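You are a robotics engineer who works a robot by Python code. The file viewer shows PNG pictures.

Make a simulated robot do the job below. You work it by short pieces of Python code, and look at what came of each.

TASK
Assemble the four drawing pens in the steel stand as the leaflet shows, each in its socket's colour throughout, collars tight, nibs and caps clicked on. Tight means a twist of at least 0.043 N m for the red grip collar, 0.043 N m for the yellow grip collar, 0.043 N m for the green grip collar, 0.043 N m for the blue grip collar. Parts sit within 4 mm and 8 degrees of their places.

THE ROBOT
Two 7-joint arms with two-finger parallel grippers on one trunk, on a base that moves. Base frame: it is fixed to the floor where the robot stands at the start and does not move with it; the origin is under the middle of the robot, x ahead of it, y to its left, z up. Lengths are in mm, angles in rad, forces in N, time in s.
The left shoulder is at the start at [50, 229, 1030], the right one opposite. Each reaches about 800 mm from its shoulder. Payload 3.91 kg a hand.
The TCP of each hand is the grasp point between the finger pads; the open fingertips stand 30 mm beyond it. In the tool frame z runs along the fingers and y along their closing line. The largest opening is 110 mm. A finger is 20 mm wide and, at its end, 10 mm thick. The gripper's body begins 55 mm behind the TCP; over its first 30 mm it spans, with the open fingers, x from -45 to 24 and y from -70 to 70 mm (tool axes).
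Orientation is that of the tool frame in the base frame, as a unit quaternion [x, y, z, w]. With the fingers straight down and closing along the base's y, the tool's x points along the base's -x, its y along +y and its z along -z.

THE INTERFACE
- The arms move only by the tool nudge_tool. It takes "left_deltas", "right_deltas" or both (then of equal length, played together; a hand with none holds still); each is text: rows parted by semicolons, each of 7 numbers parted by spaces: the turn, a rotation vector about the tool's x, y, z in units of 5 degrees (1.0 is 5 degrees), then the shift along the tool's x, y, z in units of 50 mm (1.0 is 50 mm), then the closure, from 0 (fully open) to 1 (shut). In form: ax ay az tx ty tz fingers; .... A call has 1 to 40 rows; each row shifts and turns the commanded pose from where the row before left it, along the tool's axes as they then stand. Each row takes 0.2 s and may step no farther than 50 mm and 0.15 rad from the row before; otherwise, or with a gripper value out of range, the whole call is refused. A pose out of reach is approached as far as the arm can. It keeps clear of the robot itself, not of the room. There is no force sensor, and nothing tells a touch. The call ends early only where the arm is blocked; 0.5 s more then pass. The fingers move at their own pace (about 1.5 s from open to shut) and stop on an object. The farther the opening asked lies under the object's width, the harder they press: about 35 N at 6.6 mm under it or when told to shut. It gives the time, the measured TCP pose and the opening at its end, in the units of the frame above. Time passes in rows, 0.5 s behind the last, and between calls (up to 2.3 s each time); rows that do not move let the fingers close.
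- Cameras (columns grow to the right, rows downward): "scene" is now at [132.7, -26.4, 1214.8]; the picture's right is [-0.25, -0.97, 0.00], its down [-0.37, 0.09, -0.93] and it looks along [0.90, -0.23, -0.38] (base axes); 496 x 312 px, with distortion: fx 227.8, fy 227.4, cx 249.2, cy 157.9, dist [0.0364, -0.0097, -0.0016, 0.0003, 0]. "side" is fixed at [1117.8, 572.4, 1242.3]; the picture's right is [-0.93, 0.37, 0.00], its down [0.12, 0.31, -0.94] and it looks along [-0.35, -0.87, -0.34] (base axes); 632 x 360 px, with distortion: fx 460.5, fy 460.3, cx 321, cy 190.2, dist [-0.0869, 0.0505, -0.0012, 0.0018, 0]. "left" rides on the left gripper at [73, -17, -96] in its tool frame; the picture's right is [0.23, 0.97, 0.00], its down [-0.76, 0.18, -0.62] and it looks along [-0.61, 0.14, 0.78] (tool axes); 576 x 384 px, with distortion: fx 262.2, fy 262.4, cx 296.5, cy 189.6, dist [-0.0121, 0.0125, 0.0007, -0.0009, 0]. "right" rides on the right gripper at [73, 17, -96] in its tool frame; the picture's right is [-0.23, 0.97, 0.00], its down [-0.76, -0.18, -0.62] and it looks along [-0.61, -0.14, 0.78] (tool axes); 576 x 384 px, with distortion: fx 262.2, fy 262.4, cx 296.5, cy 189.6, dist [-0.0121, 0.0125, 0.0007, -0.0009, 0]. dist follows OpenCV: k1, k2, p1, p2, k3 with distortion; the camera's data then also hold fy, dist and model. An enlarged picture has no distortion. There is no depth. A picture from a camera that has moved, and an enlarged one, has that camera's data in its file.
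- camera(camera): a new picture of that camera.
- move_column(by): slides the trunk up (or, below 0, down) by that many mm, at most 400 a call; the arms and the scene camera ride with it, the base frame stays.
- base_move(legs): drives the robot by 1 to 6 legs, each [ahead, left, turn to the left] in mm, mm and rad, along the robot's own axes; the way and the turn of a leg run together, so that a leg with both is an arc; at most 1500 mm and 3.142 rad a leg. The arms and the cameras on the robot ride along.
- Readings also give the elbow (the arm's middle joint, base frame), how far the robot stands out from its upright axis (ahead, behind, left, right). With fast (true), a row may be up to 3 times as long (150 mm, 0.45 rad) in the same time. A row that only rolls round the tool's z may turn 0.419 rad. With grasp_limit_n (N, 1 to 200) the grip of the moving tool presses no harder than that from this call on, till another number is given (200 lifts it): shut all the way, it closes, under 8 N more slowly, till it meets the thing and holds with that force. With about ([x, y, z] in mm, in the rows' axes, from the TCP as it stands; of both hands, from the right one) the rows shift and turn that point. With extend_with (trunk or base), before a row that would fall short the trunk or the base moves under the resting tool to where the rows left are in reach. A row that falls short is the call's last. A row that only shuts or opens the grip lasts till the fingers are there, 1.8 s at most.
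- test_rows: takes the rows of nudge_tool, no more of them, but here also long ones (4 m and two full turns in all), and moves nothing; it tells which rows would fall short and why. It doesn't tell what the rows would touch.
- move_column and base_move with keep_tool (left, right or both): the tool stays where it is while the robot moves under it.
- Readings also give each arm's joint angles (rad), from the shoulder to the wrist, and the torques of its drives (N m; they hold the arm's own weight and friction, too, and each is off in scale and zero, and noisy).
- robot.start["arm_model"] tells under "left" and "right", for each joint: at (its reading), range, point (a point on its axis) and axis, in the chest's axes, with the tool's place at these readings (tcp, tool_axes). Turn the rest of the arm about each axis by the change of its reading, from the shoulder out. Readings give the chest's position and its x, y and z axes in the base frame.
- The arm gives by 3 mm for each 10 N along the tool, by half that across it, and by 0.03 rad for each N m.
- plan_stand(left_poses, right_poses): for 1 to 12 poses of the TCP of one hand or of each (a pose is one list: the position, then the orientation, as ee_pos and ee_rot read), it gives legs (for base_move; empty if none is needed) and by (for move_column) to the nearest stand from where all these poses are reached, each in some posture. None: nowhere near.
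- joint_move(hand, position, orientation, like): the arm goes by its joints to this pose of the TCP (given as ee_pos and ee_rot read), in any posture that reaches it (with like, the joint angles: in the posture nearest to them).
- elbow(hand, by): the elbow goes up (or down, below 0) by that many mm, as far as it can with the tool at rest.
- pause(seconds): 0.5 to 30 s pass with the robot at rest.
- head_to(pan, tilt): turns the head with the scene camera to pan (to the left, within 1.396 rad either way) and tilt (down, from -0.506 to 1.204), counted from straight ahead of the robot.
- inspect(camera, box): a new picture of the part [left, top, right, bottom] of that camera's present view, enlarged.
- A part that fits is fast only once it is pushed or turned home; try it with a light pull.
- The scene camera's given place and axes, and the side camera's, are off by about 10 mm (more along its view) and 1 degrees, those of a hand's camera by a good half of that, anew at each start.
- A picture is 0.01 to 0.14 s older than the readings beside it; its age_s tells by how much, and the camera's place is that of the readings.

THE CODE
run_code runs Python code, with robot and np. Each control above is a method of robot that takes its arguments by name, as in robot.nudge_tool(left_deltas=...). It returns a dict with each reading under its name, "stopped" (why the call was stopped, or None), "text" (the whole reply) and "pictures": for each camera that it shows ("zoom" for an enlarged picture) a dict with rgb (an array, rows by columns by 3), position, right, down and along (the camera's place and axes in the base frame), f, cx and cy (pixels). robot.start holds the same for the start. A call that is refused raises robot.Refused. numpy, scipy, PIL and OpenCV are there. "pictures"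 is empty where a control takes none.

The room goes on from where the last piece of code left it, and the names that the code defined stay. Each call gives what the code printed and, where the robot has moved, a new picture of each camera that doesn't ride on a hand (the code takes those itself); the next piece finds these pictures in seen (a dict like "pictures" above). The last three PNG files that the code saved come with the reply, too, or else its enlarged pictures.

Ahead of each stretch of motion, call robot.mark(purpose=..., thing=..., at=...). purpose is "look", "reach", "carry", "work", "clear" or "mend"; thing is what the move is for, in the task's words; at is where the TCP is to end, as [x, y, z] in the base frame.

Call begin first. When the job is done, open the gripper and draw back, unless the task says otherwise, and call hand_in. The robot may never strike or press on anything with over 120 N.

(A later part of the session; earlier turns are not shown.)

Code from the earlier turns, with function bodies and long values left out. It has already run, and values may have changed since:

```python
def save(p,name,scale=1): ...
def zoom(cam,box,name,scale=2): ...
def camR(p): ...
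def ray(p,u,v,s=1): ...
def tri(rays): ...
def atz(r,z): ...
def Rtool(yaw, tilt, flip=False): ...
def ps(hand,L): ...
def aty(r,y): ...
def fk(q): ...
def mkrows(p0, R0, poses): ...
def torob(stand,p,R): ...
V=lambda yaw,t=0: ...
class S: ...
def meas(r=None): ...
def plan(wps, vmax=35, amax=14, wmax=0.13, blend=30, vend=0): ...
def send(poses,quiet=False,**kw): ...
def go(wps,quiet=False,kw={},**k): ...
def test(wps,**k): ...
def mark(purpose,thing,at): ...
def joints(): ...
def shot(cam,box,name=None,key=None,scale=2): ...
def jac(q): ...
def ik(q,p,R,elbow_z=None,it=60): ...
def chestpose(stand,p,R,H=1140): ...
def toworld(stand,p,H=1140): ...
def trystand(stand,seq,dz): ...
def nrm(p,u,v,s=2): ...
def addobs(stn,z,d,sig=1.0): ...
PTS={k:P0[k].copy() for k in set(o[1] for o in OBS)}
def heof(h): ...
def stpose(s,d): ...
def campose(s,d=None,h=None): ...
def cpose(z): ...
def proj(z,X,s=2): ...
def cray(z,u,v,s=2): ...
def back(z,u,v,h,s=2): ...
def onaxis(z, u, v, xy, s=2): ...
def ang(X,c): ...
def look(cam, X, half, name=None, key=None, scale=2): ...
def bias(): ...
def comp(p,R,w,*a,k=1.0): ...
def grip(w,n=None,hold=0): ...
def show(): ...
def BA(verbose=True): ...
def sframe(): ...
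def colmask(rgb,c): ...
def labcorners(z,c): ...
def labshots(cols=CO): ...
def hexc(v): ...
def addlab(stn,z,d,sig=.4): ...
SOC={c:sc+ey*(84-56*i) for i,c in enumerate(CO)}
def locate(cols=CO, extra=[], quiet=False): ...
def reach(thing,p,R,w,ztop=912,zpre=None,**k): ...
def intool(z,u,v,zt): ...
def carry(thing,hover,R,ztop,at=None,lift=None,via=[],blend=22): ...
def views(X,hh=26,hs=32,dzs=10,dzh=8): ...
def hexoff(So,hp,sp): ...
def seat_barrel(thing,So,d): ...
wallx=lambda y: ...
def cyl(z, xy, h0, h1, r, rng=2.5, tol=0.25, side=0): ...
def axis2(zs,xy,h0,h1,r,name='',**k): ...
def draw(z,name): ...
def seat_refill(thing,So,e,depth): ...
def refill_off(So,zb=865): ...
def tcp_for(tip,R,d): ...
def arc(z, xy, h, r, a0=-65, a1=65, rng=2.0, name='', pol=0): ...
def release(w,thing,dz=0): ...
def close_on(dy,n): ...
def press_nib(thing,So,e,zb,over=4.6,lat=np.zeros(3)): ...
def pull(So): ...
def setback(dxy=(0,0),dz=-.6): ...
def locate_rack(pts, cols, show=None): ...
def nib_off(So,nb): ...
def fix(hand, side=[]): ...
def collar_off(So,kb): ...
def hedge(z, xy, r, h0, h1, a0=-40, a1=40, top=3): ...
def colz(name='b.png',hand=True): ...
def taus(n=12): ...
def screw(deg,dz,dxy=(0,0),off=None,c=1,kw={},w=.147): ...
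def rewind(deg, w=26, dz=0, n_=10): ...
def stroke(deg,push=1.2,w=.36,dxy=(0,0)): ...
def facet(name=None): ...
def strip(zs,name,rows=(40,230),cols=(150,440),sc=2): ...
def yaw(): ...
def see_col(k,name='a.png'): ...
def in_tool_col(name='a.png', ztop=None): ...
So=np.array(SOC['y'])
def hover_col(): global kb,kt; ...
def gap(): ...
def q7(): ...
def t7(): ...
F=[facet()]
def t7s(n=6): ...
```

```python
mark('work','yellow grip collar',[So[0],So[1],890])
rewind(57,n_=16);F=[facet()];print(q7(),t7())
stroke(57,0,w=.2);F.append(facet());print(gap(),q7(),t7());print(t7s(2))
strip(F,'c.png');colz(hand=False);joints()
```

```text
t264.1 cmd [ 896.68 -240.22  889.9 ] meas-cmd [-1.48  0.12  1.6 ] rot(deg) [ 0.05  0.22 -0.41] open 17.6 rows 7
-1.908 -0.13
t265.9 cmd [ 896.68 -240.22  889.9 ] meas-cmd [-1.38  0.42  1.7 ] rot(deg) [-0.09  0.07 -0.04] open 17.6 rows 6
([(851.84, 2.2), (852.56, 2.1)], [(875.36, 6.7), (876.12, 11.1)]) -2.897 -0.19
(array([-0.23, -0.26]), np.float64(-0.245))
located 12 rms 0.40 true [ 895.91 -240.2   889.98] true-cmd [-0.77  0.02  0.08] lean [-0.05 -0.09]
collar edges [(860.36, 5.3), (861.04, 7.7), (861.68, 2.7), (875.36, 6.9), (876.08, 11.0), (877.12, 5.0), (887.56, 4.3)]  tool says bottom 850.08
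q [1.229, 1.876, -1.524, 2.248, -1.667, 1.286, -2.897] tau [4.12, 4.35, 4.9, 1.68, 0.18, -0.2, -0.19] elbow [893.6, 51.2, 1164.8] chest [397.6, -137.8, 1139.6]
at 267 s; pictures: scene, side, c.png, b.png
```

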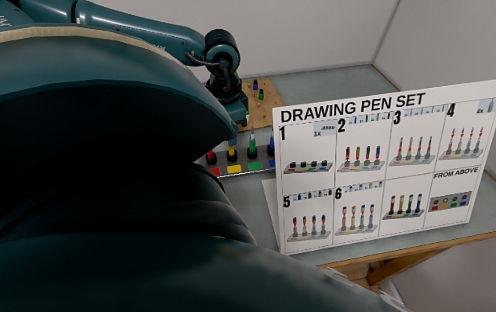

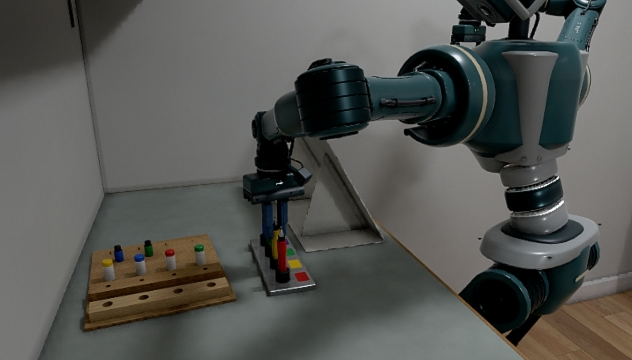

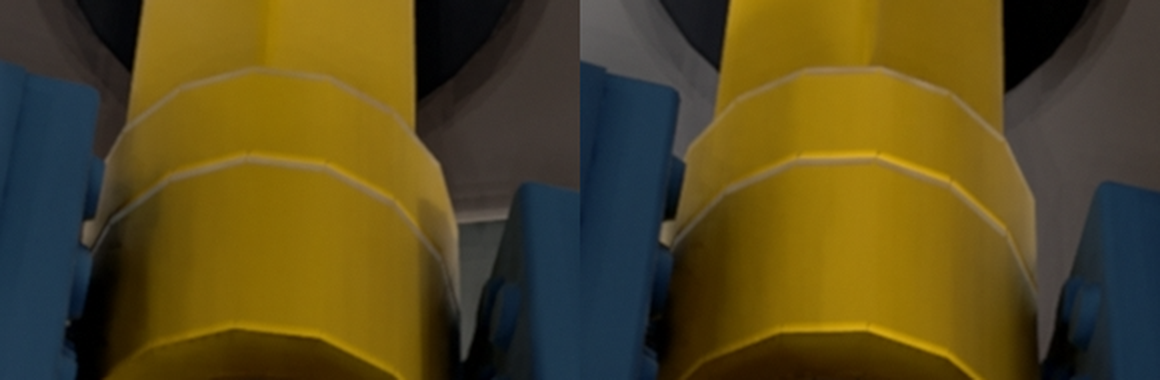

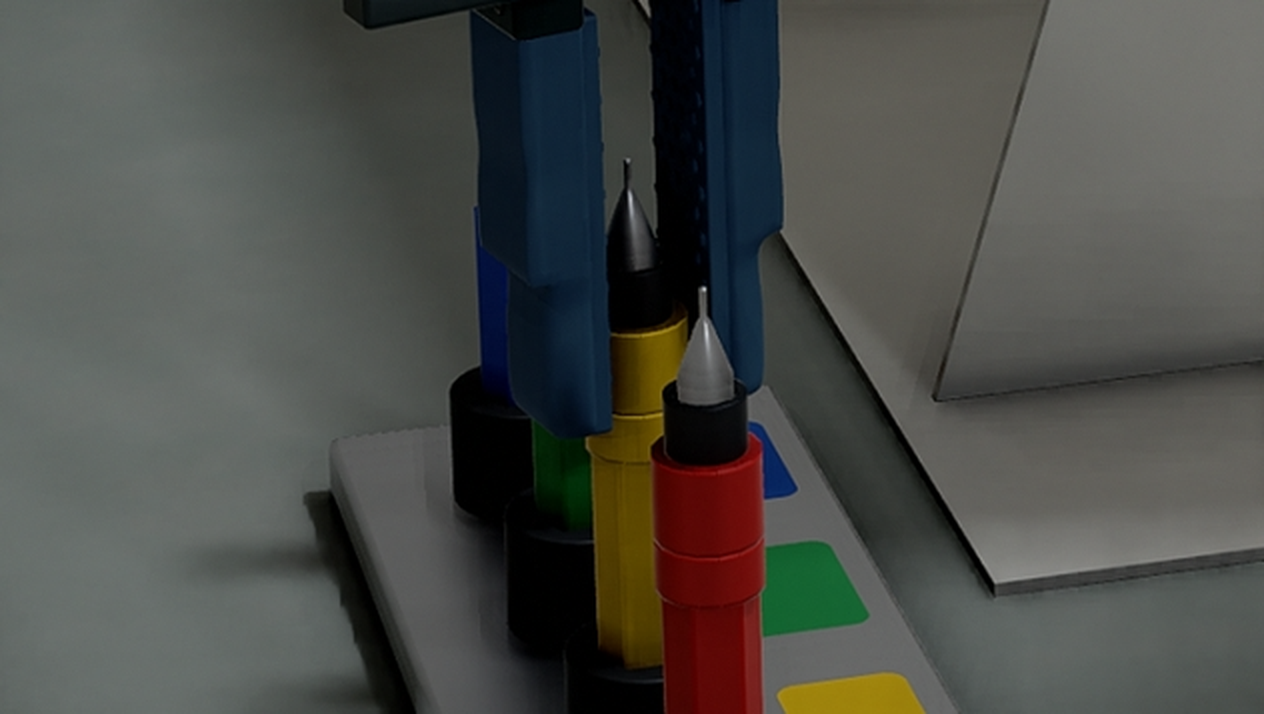

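```python
print(yaw())
P=np.array(PTS['col_g'][:2])
wps=[(np.r_[S.p[:2],948],S.R,28,20),(np.r_[P,930],V(82),28,32),(np.r_[P,872],V(82),28,14)]
print(test(wps+[(np.r_[P+[2,2],827],V(82),28,14)],blend=18,wmax=.145))
print(test(wps+[(np.r_[P+[6,-4],827],V(82),28,14)],blend=18,wmax=.145))
print(len(plan(wps,blend=18,wmax=.145)))
sh=np.array([630,-113,1140.])
for k in ['col_y','col_g','col_b','cap_y','cap_b']:
    for z in (827,872,930): print(k,z,np.linalg.norm(np.r_[PTS[k][:2],z+190]-sh).round(),end='; ')
    print()
```

```text
-79.65815542119459
every row is in reach
every row is in reach
28
col_y 827 574.0; col_y 872 566.0; col_y 930 561.0; 
col_g 827 598.0; col_g 872 590.0; col_g 930 585.0; 
col_b 827 650.0; col_b 872 643.0; col_b 930 638.0; 
cap_y 827 633.0; cap_y 872 626.0; cap_y 930 622.0; 
cap_b 827 580.0; cap_b 872 572.0; cap_b 930 567.0;
at 267 s; pictures: scene, side
```

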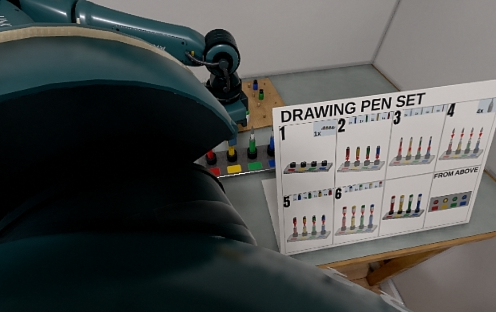

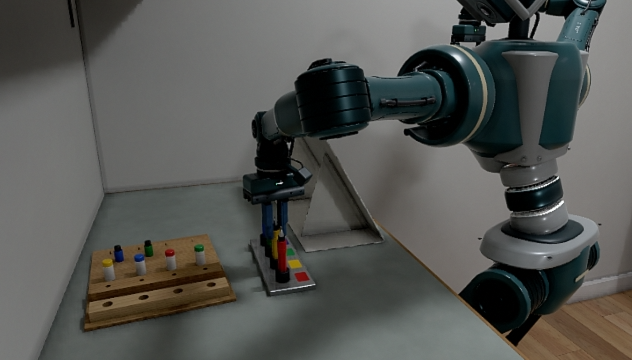

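```python
release(28,'yellow grip collar')
mark('reach','green grip collar',np.r_[P,827])
wps=[(np.r_[S.p[:2],950],V(-52),28,20),(np.r_[P+[1,1],930],V(72),28,32),(np.r_[P+[1,1],872],V(82),28,14)]
go(wps,blend=18,wmax=.145)
d=see_col('col_g');joints()
S.s=look('side',PTS['col_g']+[0,0,10],40,'b.png')
shot('left',None,'c.png');
```

```text
t272.7 cmd [1143.7 -393.5  872. ] meas-cmd [-2.1 -1.4  1.3] rot(deg) [-0.16  0.01 -0.35] open 28.5 rows 24
col_g top far rim arc-ref [-0.26  0.01] edge 34.6
 body top near rim arc-ref [ 0.06 -0.13] edge 12.7
 foot near rim arc-ref [ 0.21 -0.24] edge 10.7
lateral 0.48000000000000265
collar minus measured tcp [0.85 0.41] [0.91 0.28] [1.06 0.17] meas-cmd [-2.1 -1.4  1.3]
q [1.269, 1.065, -1.302, 0.681, -1.662, 1.459, -0.869] tau [12.8, 4.76, 3.47, 1.76, 0.15, -0.27, -0.09] elbow [929.0, -180.5, 1093.8] chest [397.3, -138.2, 1143.4]
at 273 s; pictures: scene, side, a.png, b.png, c.png
```

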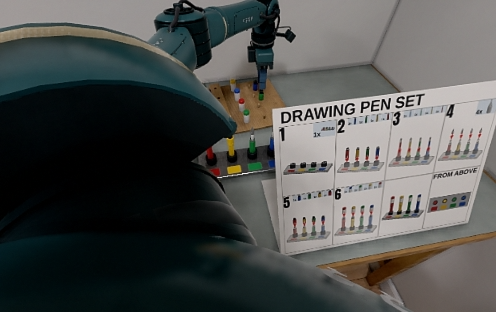

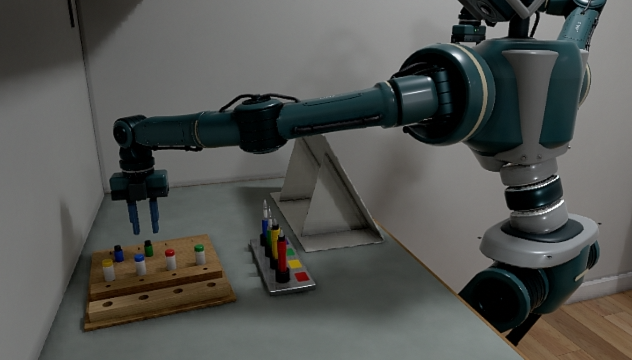

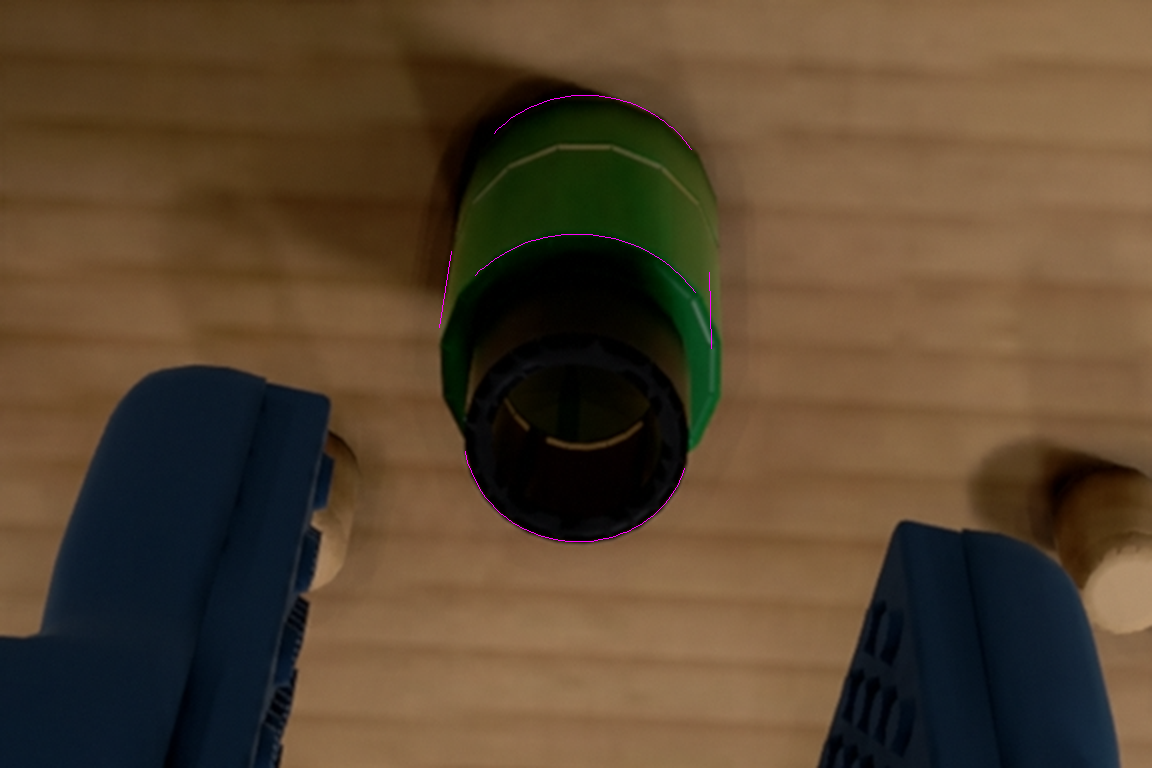

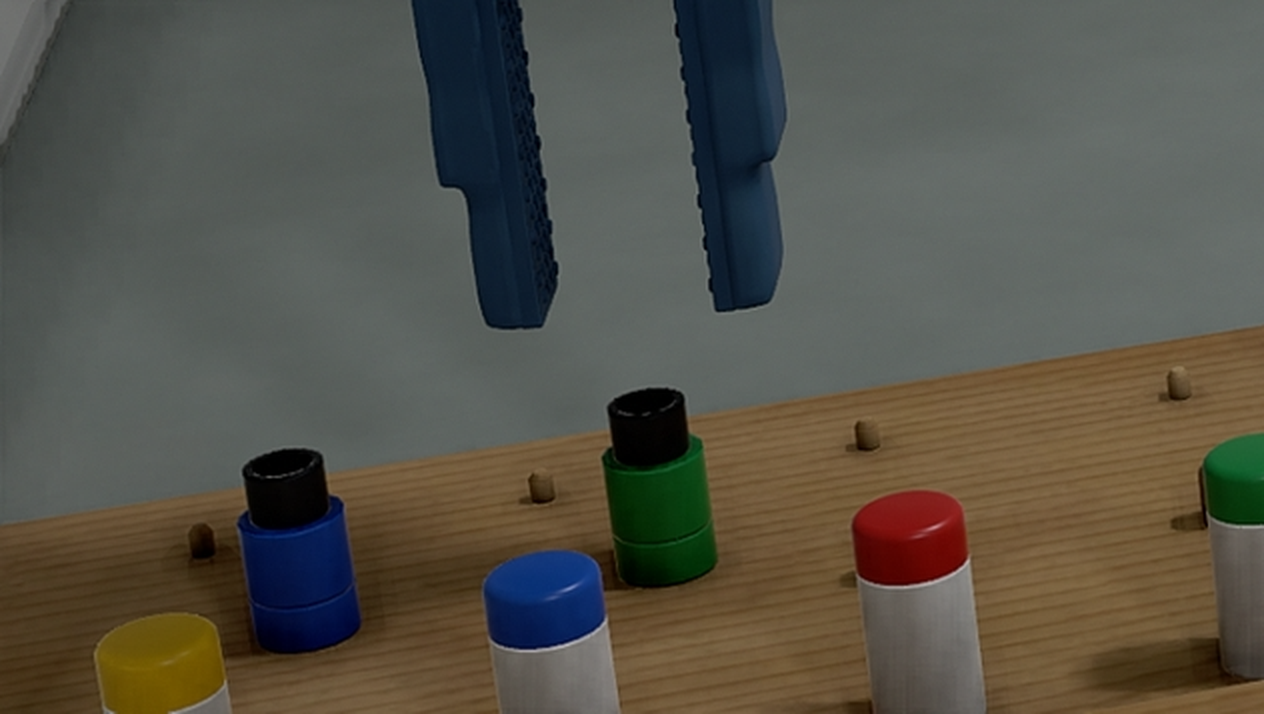

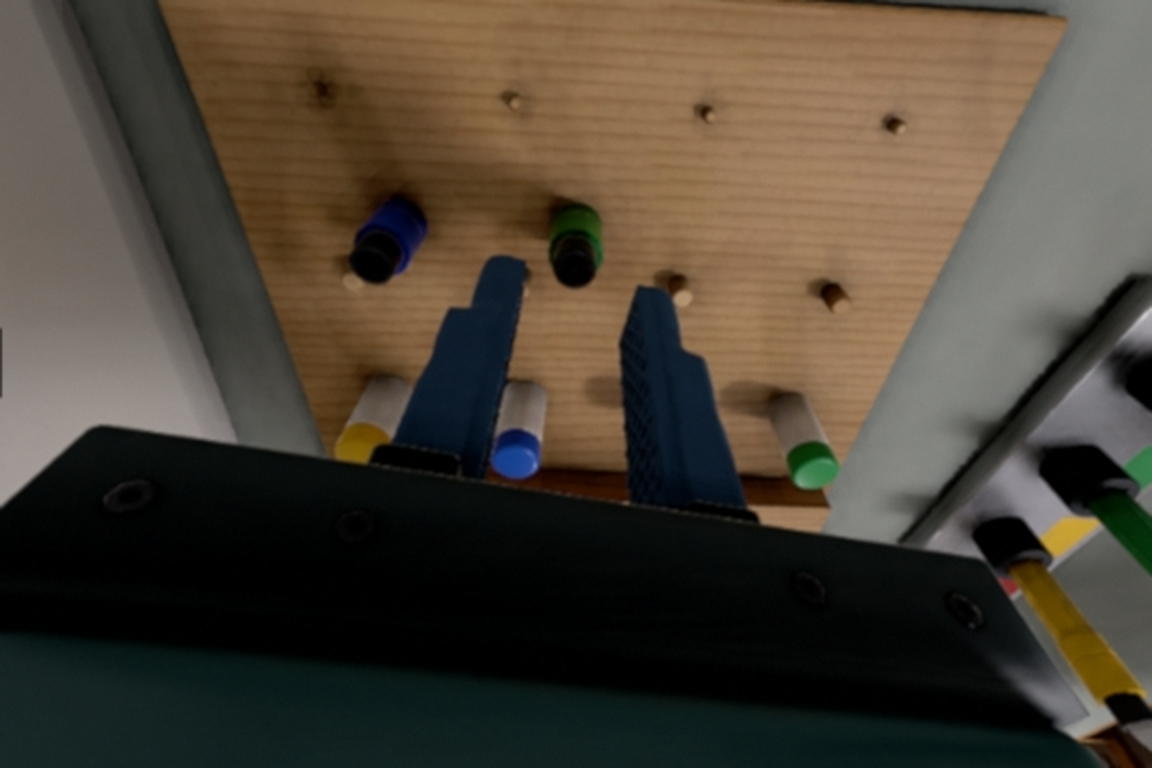

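```python
p=np.r_[S.p[:2]+[.9,.1],827.5]
go([(p+[0,0,30],S.R,28,10),(p,S.R,28,10)],amax=5,blend=8)
z=in_tool_col();joints()
S.s=look('side',PTS['col_g']+[0,0,0],30,'b.png')
```

```text
t274.5 cmd [1144.6 -393.4  827.5] meas-cmd [-2.8 -1.8  0.2] rot(deg) [-0.24  0.1  -0.44] open 28.5 rows 7
top far rim arc-ref [0.1  0.07] edge 32.0
 body top near rim arc-ref [0.19 0.09] edge 15.4
 foot near rim arc-ref [ 0.17 -0.07] edge 22.3
in tool [-0.02 -0.08  6.1 ]
in tool [-0.1  -0.18 16.1 ]
in tool [-0.04 -0.2  40.1 ]
q [1.19, 0.998, -1.299, 0.567, -1.635, 1.372, -0.923] tau [13.46, 5.59, 2.8, 1.61, 0.07, -0.21, -0.13] elbow [924.8, -196.6, 1078.4] chest [397.3, -138.2, 1143.4]
at 274 s; pictures: scene, side, a.png, b.png
```

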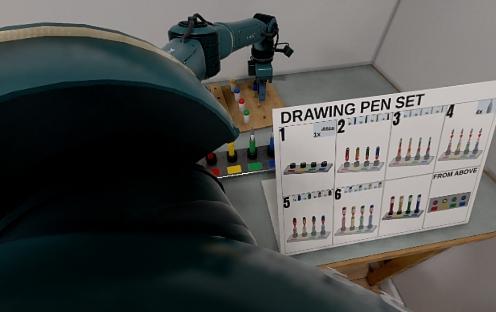

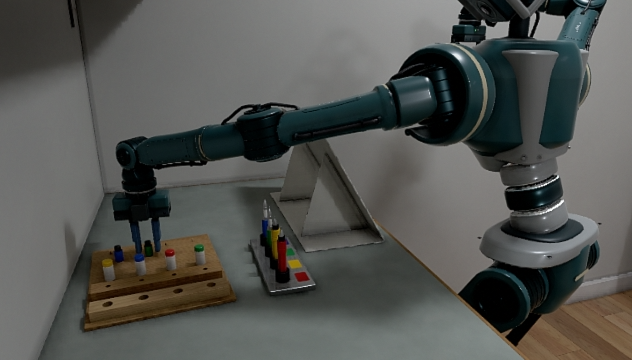

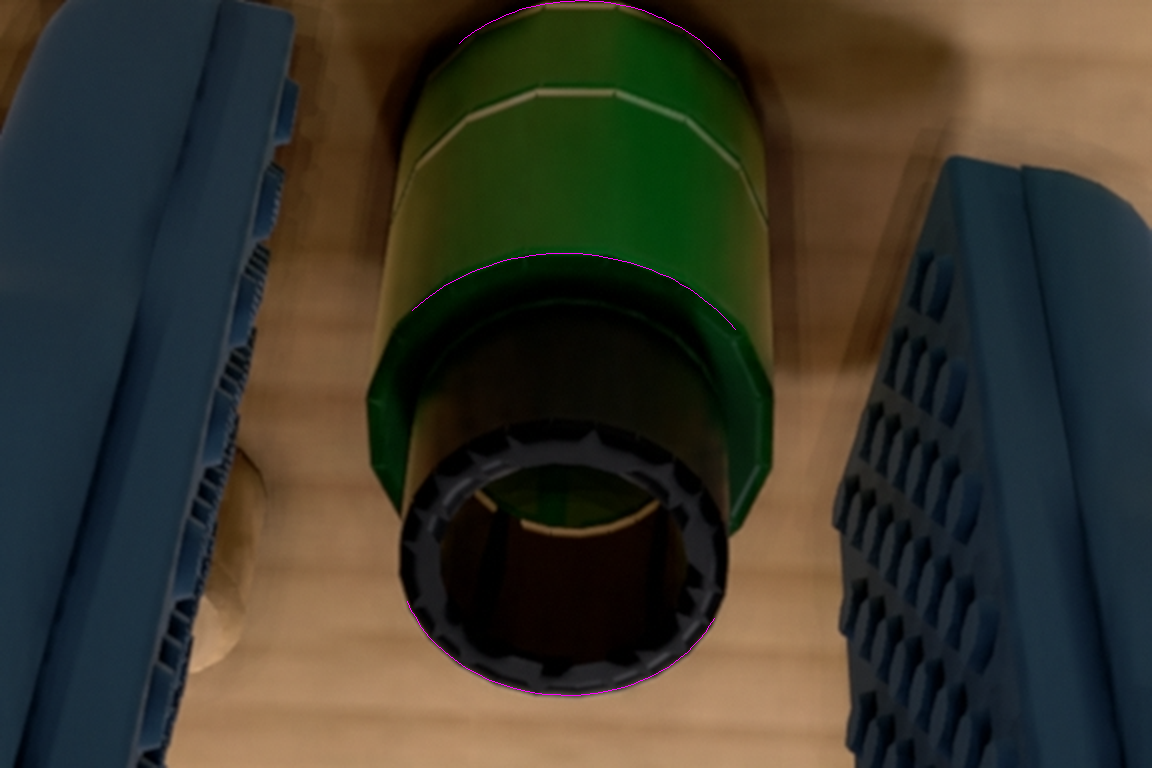

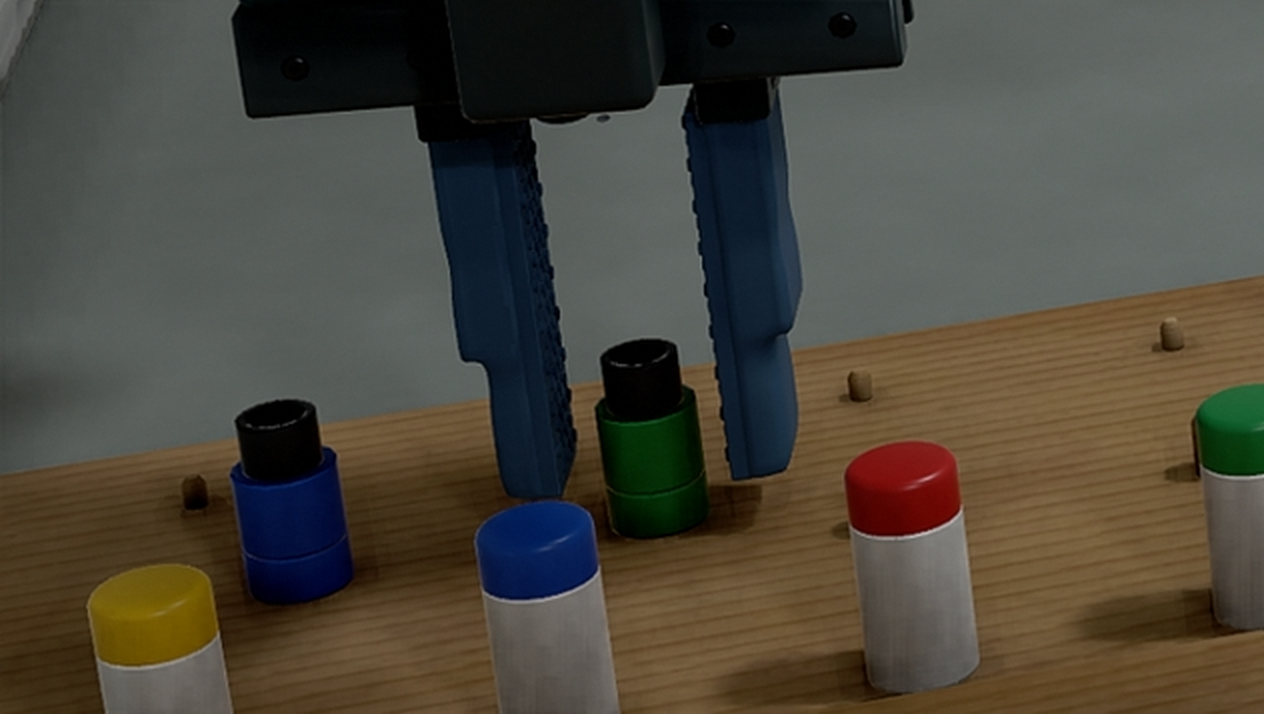

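```python
close_on(0,10)
So=np.array(SOC['g']);kt=np.array([0,0,6.0]);kb=kt+[0,0,34]
mark('carry','green grip collar',[So[0],So[1],893])
hov=np.r_[So[:2]+[.9,.1],947.5]
wps=[(np.r_[S.p[:2],900],S.R,0,18),(np.r_[.5*(S.p[:2]+hov[:2]),962],V(88),0,28),(np.r_[hov[:2],962],V(92),0,30),(hov,V(92),0,10)]
print(test(wps,blend=25))
go(wps,blend=25)
hover_col();joints()
```

```text
t276.0 cmd [1144.6 -393.4  827.5] meas-cmd [-2.9 -1.9  0.2] rot(deg) [-0.16  0.01 -0.19] open 17.4 rows 1
every row is in reach
t279.8 cmd [ 892.98 -296.09  947.5 ] meas-cmd [-2.38 -0.81  0.6 ] rot(deg) [-0.08 -0.08 -0.38] open 17.4 rows 17
located 8 rms 0.35 true [ 891.44 -296.37  948.06] true-cmd [-1.53 -0.28  0.56] lean [ 0.08 -0.08]
side edges [(907.78, 10.0), (916.1, 5.5), (916.82, 9.5), (917.5, 4.8), (931.1, 6.7), (931.86, 12.4)] tool says bottom 908.0552902376829
top far rim arc-ref [ 2.43 -2.44] edge 3.1
foot near rim arc-ref [-0.05  0.35] edge 16.9
side lateral of collar vs tool estimate 0.10000000000000231 n [-0.97  0.25]
bottom - socket: by tool [-0.58 -0.24] by rim [-0.63  0.11] top [ 1.85 -2.68]
q [1.223, 1.705, -1.251, 2.178, -1.55, 1.522, 0.187] tau [5.79, 3.7, 5.07, 1.19, 0.0, -0.25, -0.11] elbow [921.1, 2.1, 1153.3] chest [397.2, -138.1, 1137.9]
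at 280 s; pictures: scene, side, a.png, b.png
```

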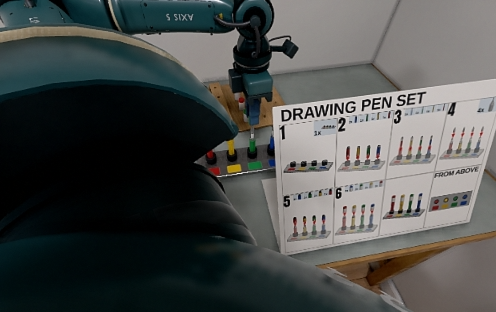

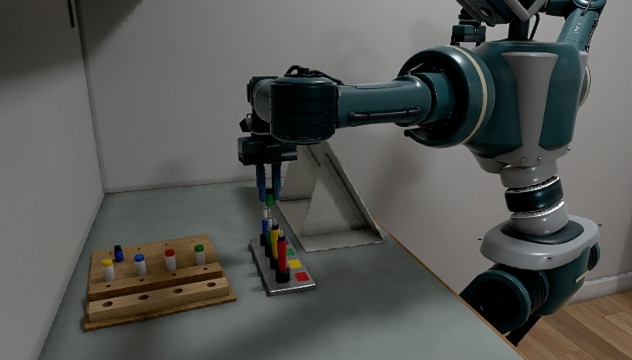

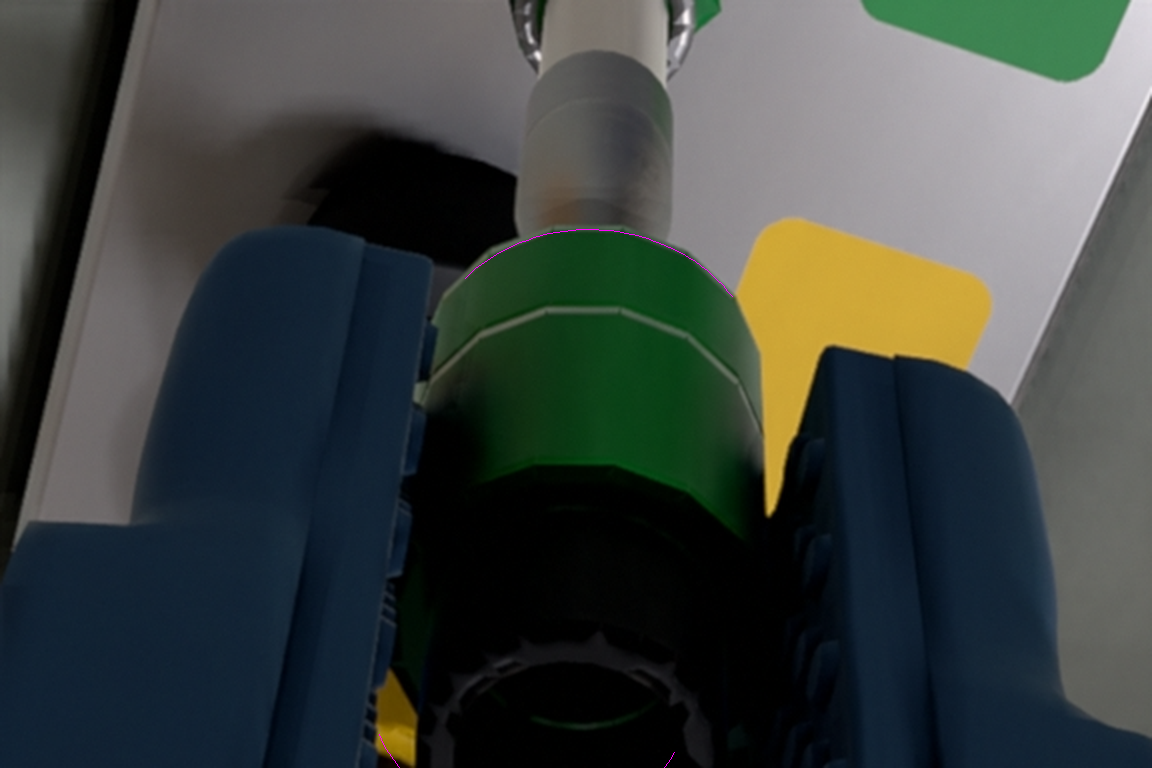

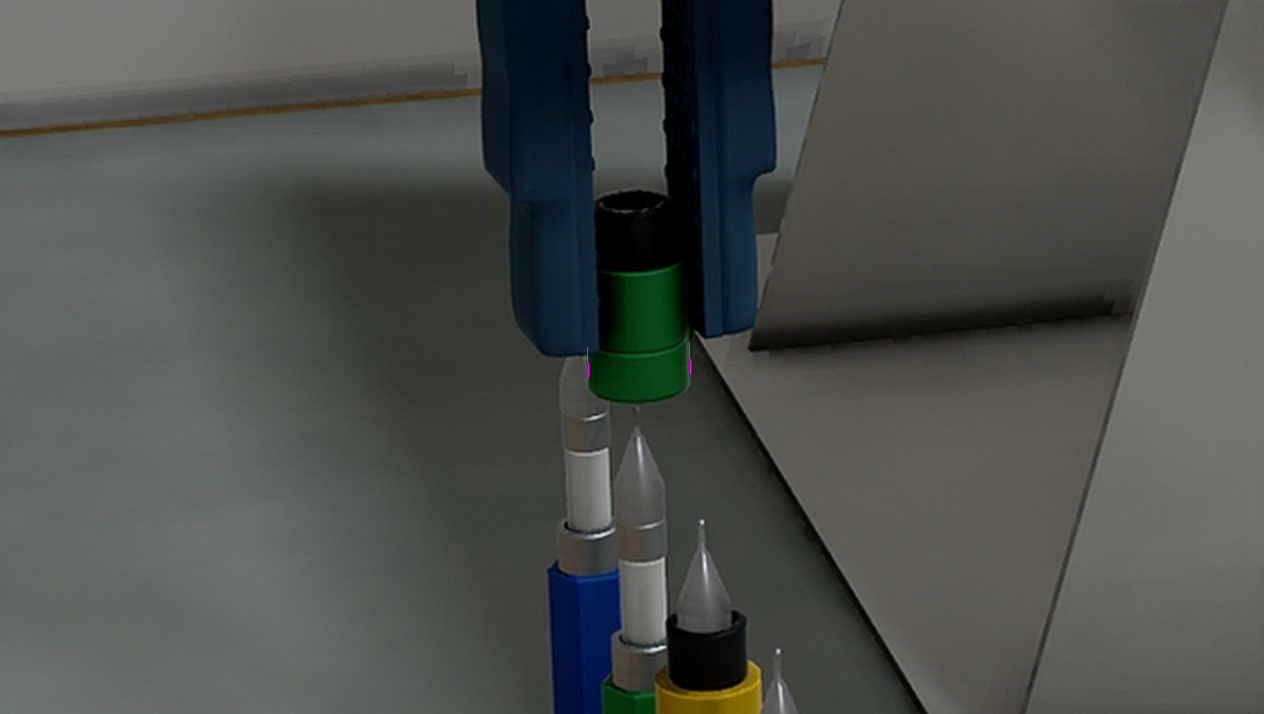

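```python
p=S.p+[.45,.15,0]
go([(p+[0,0,-44],S.R,0,9),(p+[0,0,-54.1],S.R,0,4)],amax=5,blend=2)
colz();joints();print(gap())
```

```text
t281.8 cmd [ 893.43 -295.94  893.4 ] meas-cmd [-2.83 -0.06  5.3 ] rot(deg) [-0.4  -0.25 -0.38] open 17.3 rows 9
located 9 rms 0.34 true [ 890.67 -296.3   898.85] true-cmd [-2.75 -0.36  5.45] lean [ 0.22 -0.44]
collar edges [(852.84, 4.9), (853.56, 5.3), (859.48, 6.2), (867.6, 4.2), (868.4, 4.4), (882.44, 3.7), (883.36, 6.9)]  tool says bottom 858.86
q [1.127, 1.686, -1.337, 2.168, -1.653, 1.367, 0.201] tau [3.35, 3.52, 2.19, 1.23, 0.1, -0.23, -0.13] elbow [923.4, -4.3, 1150.6] chest [396.4, -137.5, 1139.1]
([(852.8, 4.9), (853.56, 5.4)], [(874.68, 0.4), (876.16, 0.4)])
at 282 s; pictures: scene, side, b.png, a.png
```

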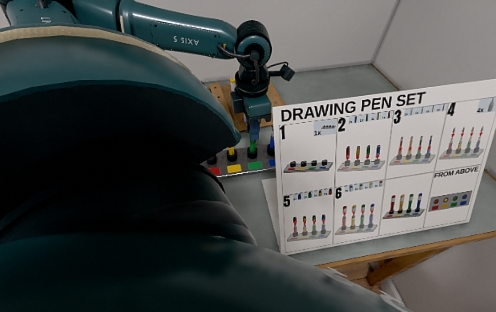

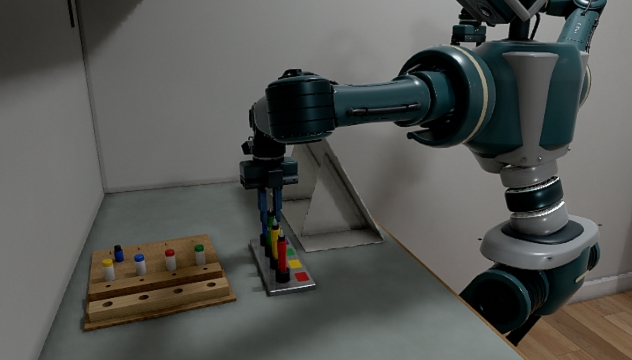

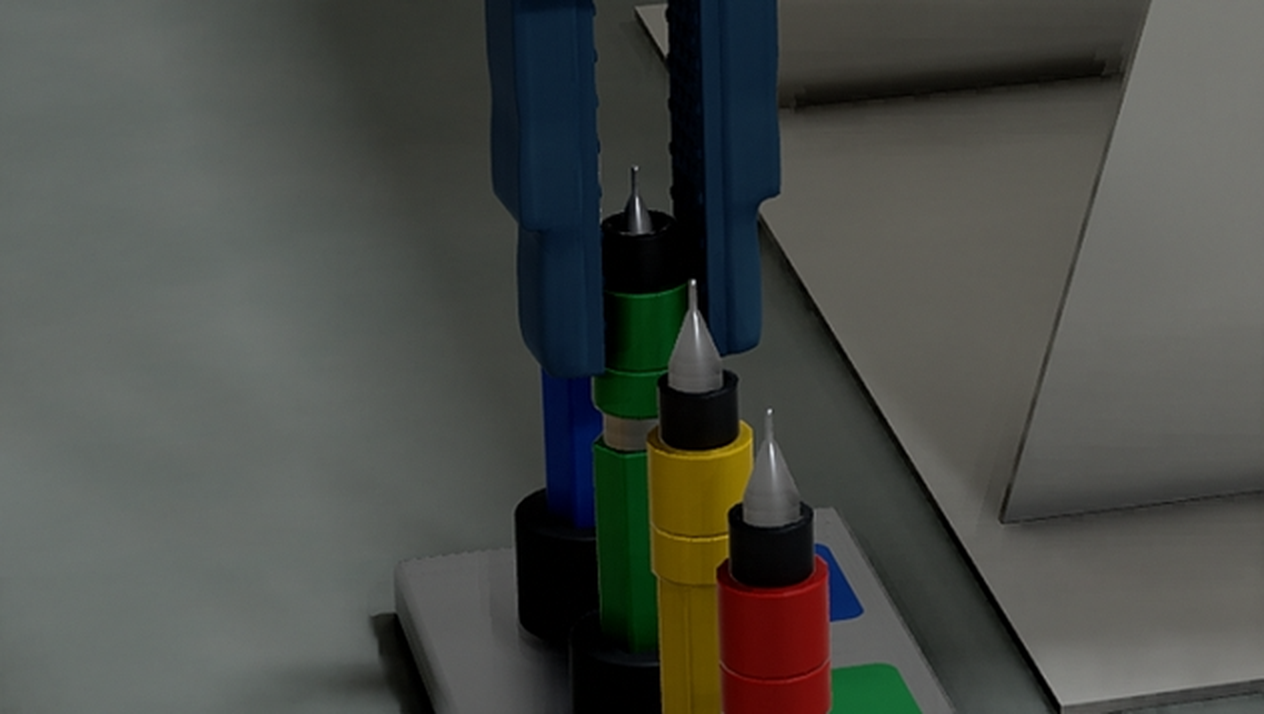

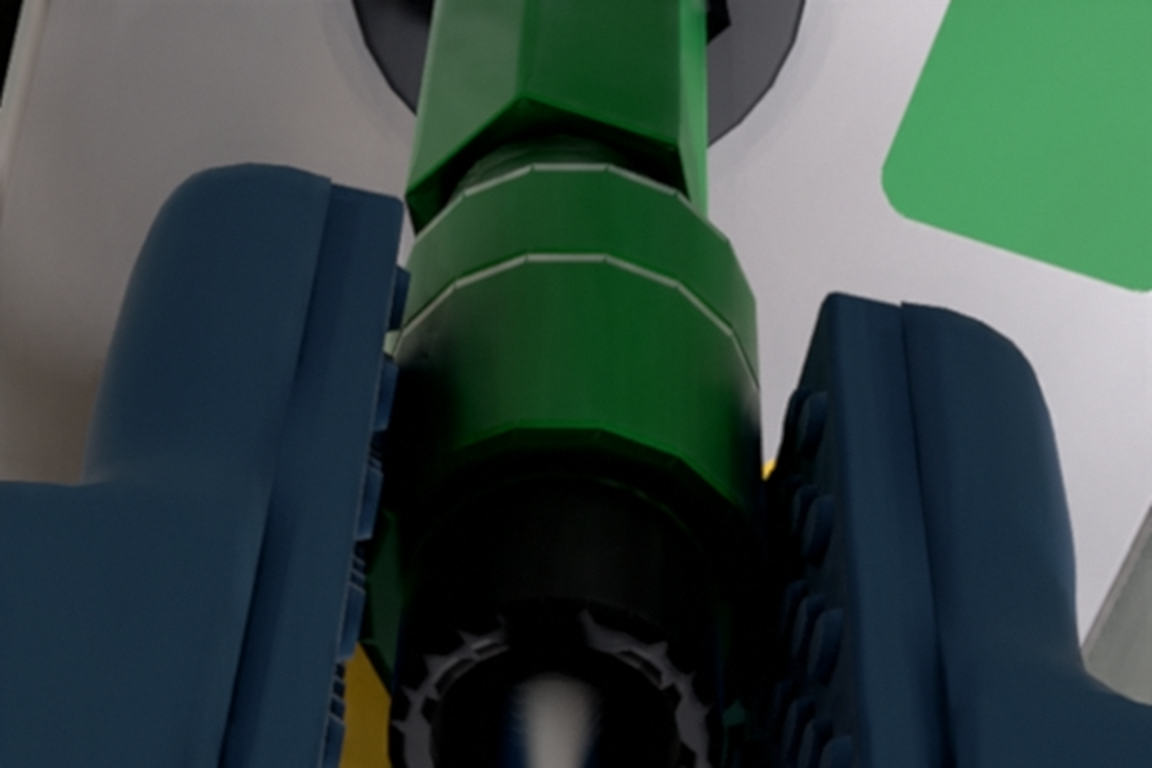

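```python
mark('mend','green grip collar',[So[0],So[1],901])
go([(S.p+[.5,0,7.5],S.R,0,4)],amax=3)
def neck_look():
    locate();X=S.tp+S.tR.apply(kb)
    S.h=look('left',np.r_[So[:2],860],16);S.h['pose']=S.cam
    S.s=look('side',np.r_[So[:2],868],10)
    print('side edges',hedge(S.s,X,8.9,X[2]-4,X[2]+28,top=5),'tool bottom',X-np.r_[So[:2],0])
    a=arc(S.h,So,851.7,6.0,-60,60,name='neck foot',rng=1.5)
    b=arc(S.h,X,X[2],8.9,-55,55,name='collar rim',rng=1.5)
    n=cyl(S.h,So,835,849,7.7,tol=.6);print('hex lateral',n[4],n[2],n[0])
    print('rim-neck',b-a)
    draw(S.h,'a.png');draw(S.s,'b.png')
neck_look()
```

```text
t283.0 cmd [ 893.93 -295.94  900.9 ] meas-cmd [-2.23 -0.46  0.4 ] rot(deg) [-0.24 -0.09 -0.38] open 17.7 rows 4
located 9 rms 0.57 true [ 891.92 -295.54  901.12] true-cmd [-2.01  0.4   0.22] lean [ 0.05 -0.28]
side edges [(861.4, 9.5), (869.64, 6.0), (870.32, 9.0), (884.56, 6.7), (885.32, 11.2)] tool bottom [ -0.12   0.45 861.12]
neck foot arc-ref [0.03 0.35] edge 15.8
collar rim arc-ref [0.25 0.21] edge 22.6
hex lateral 0.3400000000000025 7.7201126322431355 [0.98 0.19]
rim-neck [0.09 0.31]
at 283 s; pictures: scene, side, a.png, b.png
```

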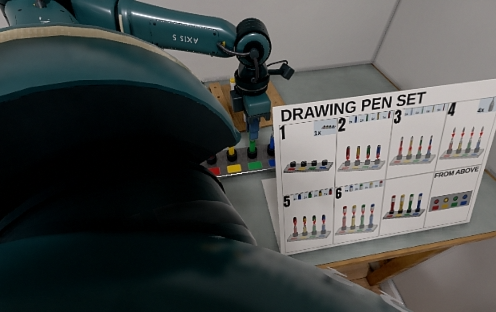

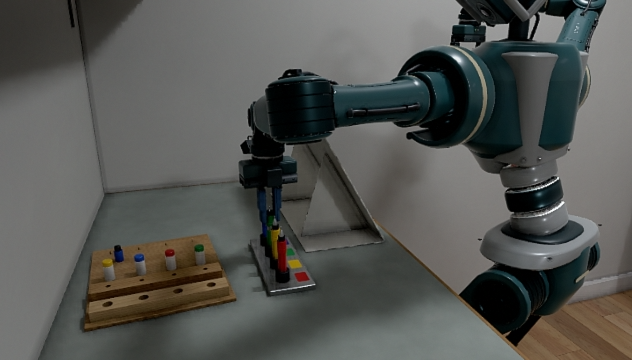

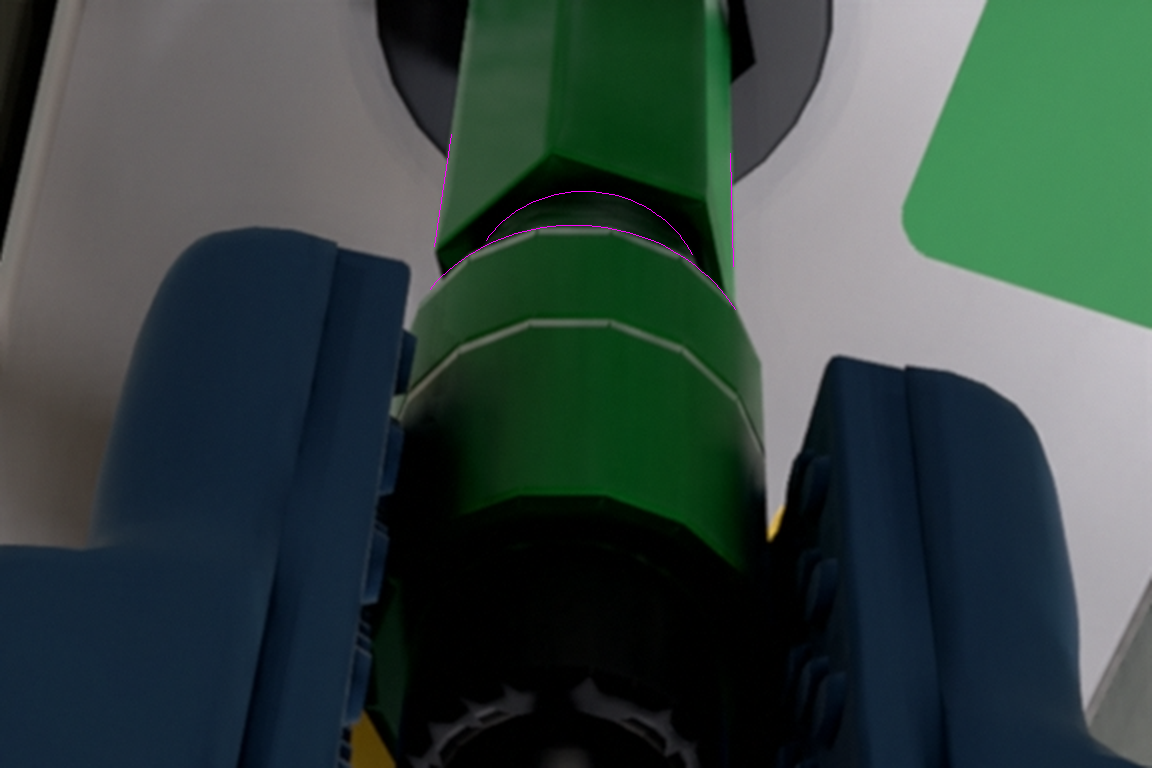

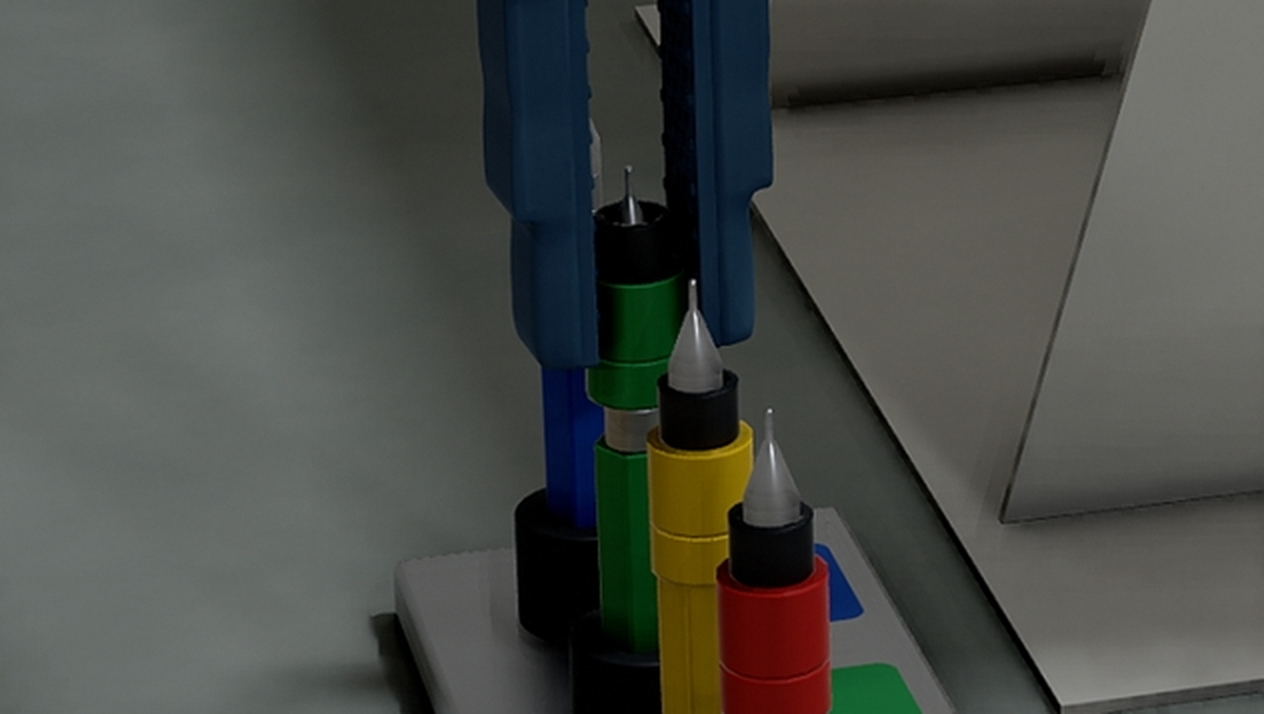

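```python
mark('carry','green grip collar',[So[0],So[1],894])
go([(S.p+[.3,-.15,-7.4],S.R,0,2.5)],amax=2)
colz();joints();print(gap())
```

```text
t284.1 cmd [ 894.23 -296.09  893.5 ] meas-cmd [-1.83  1.09  1.5 ] rot(deg) [-0.24  0.08 -0.38] open 17.7 rows 5
located 7 rms 0.41 true [ 891.99 -295.16  894.97] true-cmd [-2.24  0.93  1.47] lean [-0.09 -0.25]
collar edges [(852.84, 5.0), (855.12, 4.2), (863.4, 4.4), (864.08, 5.9), (864.8, 2.9), (878.24, 5.3), (879.04, 9.2)]  tool says bottom 854.97
q [1.119, 1.686, -1.342, 2.162, -1.653, 1.358, 0.195] tau [5.83, 4.58, 5.01, 1.01, -0.12, -0.33, -0.17] elbow [916.9, -2.1, 1150.6] chest [398.6, -138.8, 1139.5]
([(852.84, 5.0), (855.08, 4.2)], [(878.24, 5.4), (879.04, 9.5)])
at 284 s; pictures: scene, side, b.png, a.png
```

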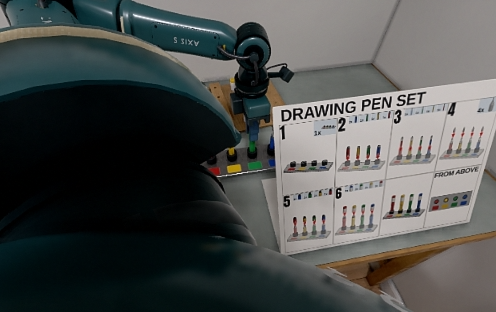

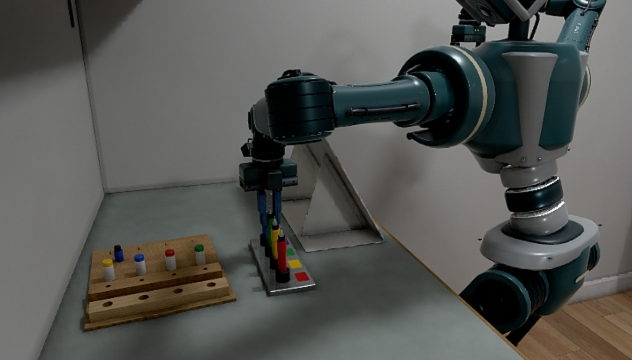

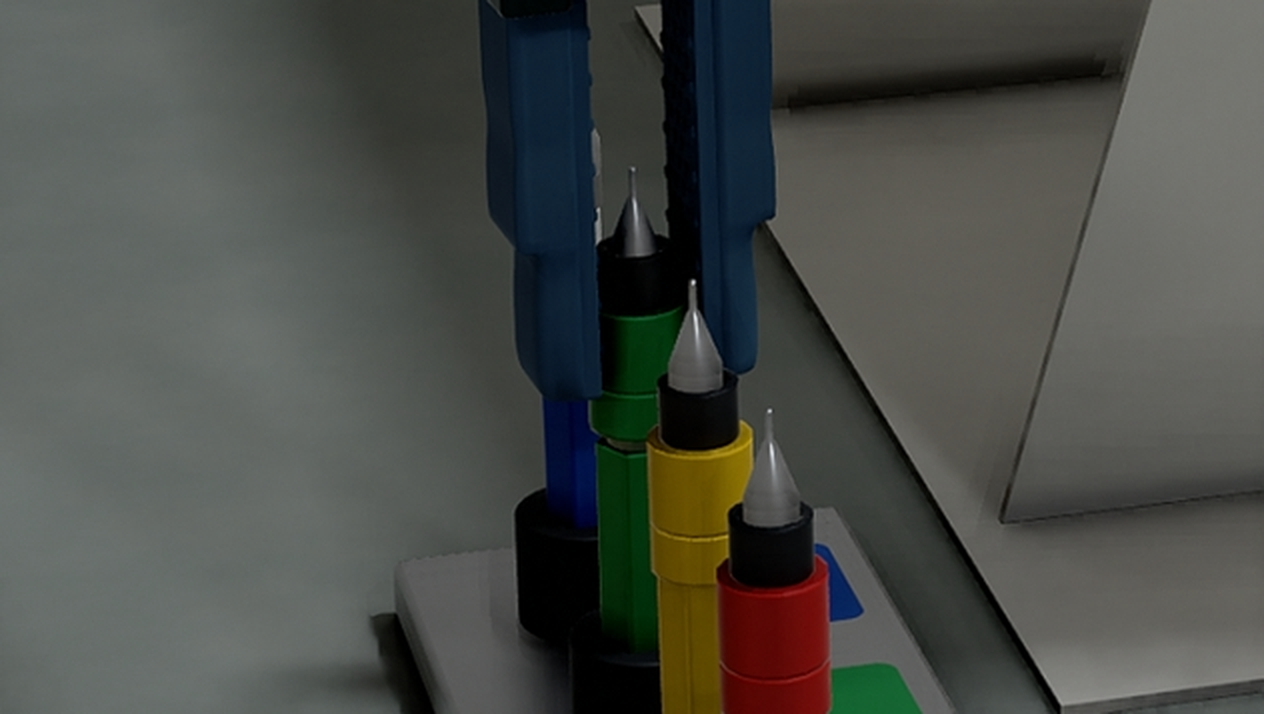

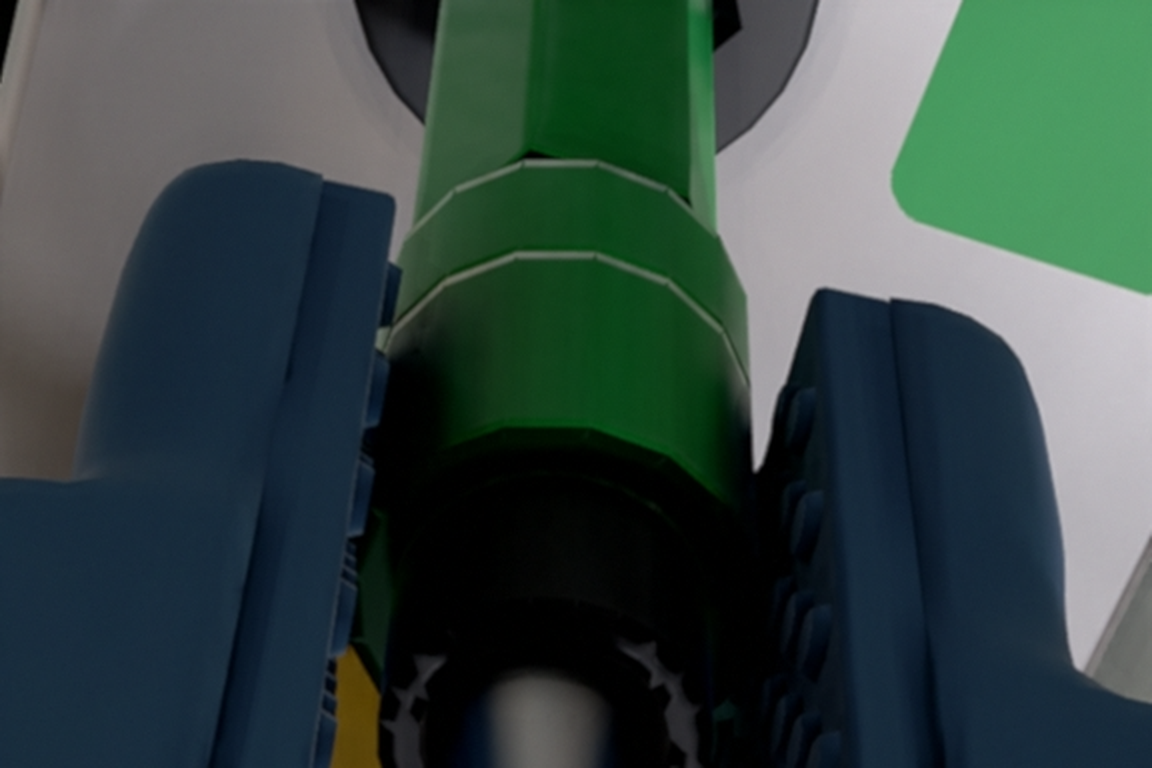

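```python
mark('work','green grip collar',[So[0],So[1],890])
stroke(64,0,w=.3)
shot('side',[215,95,375,186],'a.png');shot('scene',[200,40,340,128],'b.png');joints()
```

```text
t285.5 cmd [ 894.23 -296.09  893.5 ] meas-cmd [-1.33  0.69  1.2 ] rot(deg) [ 0.11  0.03 -0.23] open 17.7 rows 5
q [1.066, 1.684, -1.292, 2.157, -1.646, 1.356, -0.92] tau [5.86, 5.12, 5.28, 1.27, 0.01, -0.17, -0.18] elbow [919.8, -3.4, 1149.6] chest [398.6, -138.8, 1139.5]
at 285 s; pictures: scene, side, a.png, b.png
```

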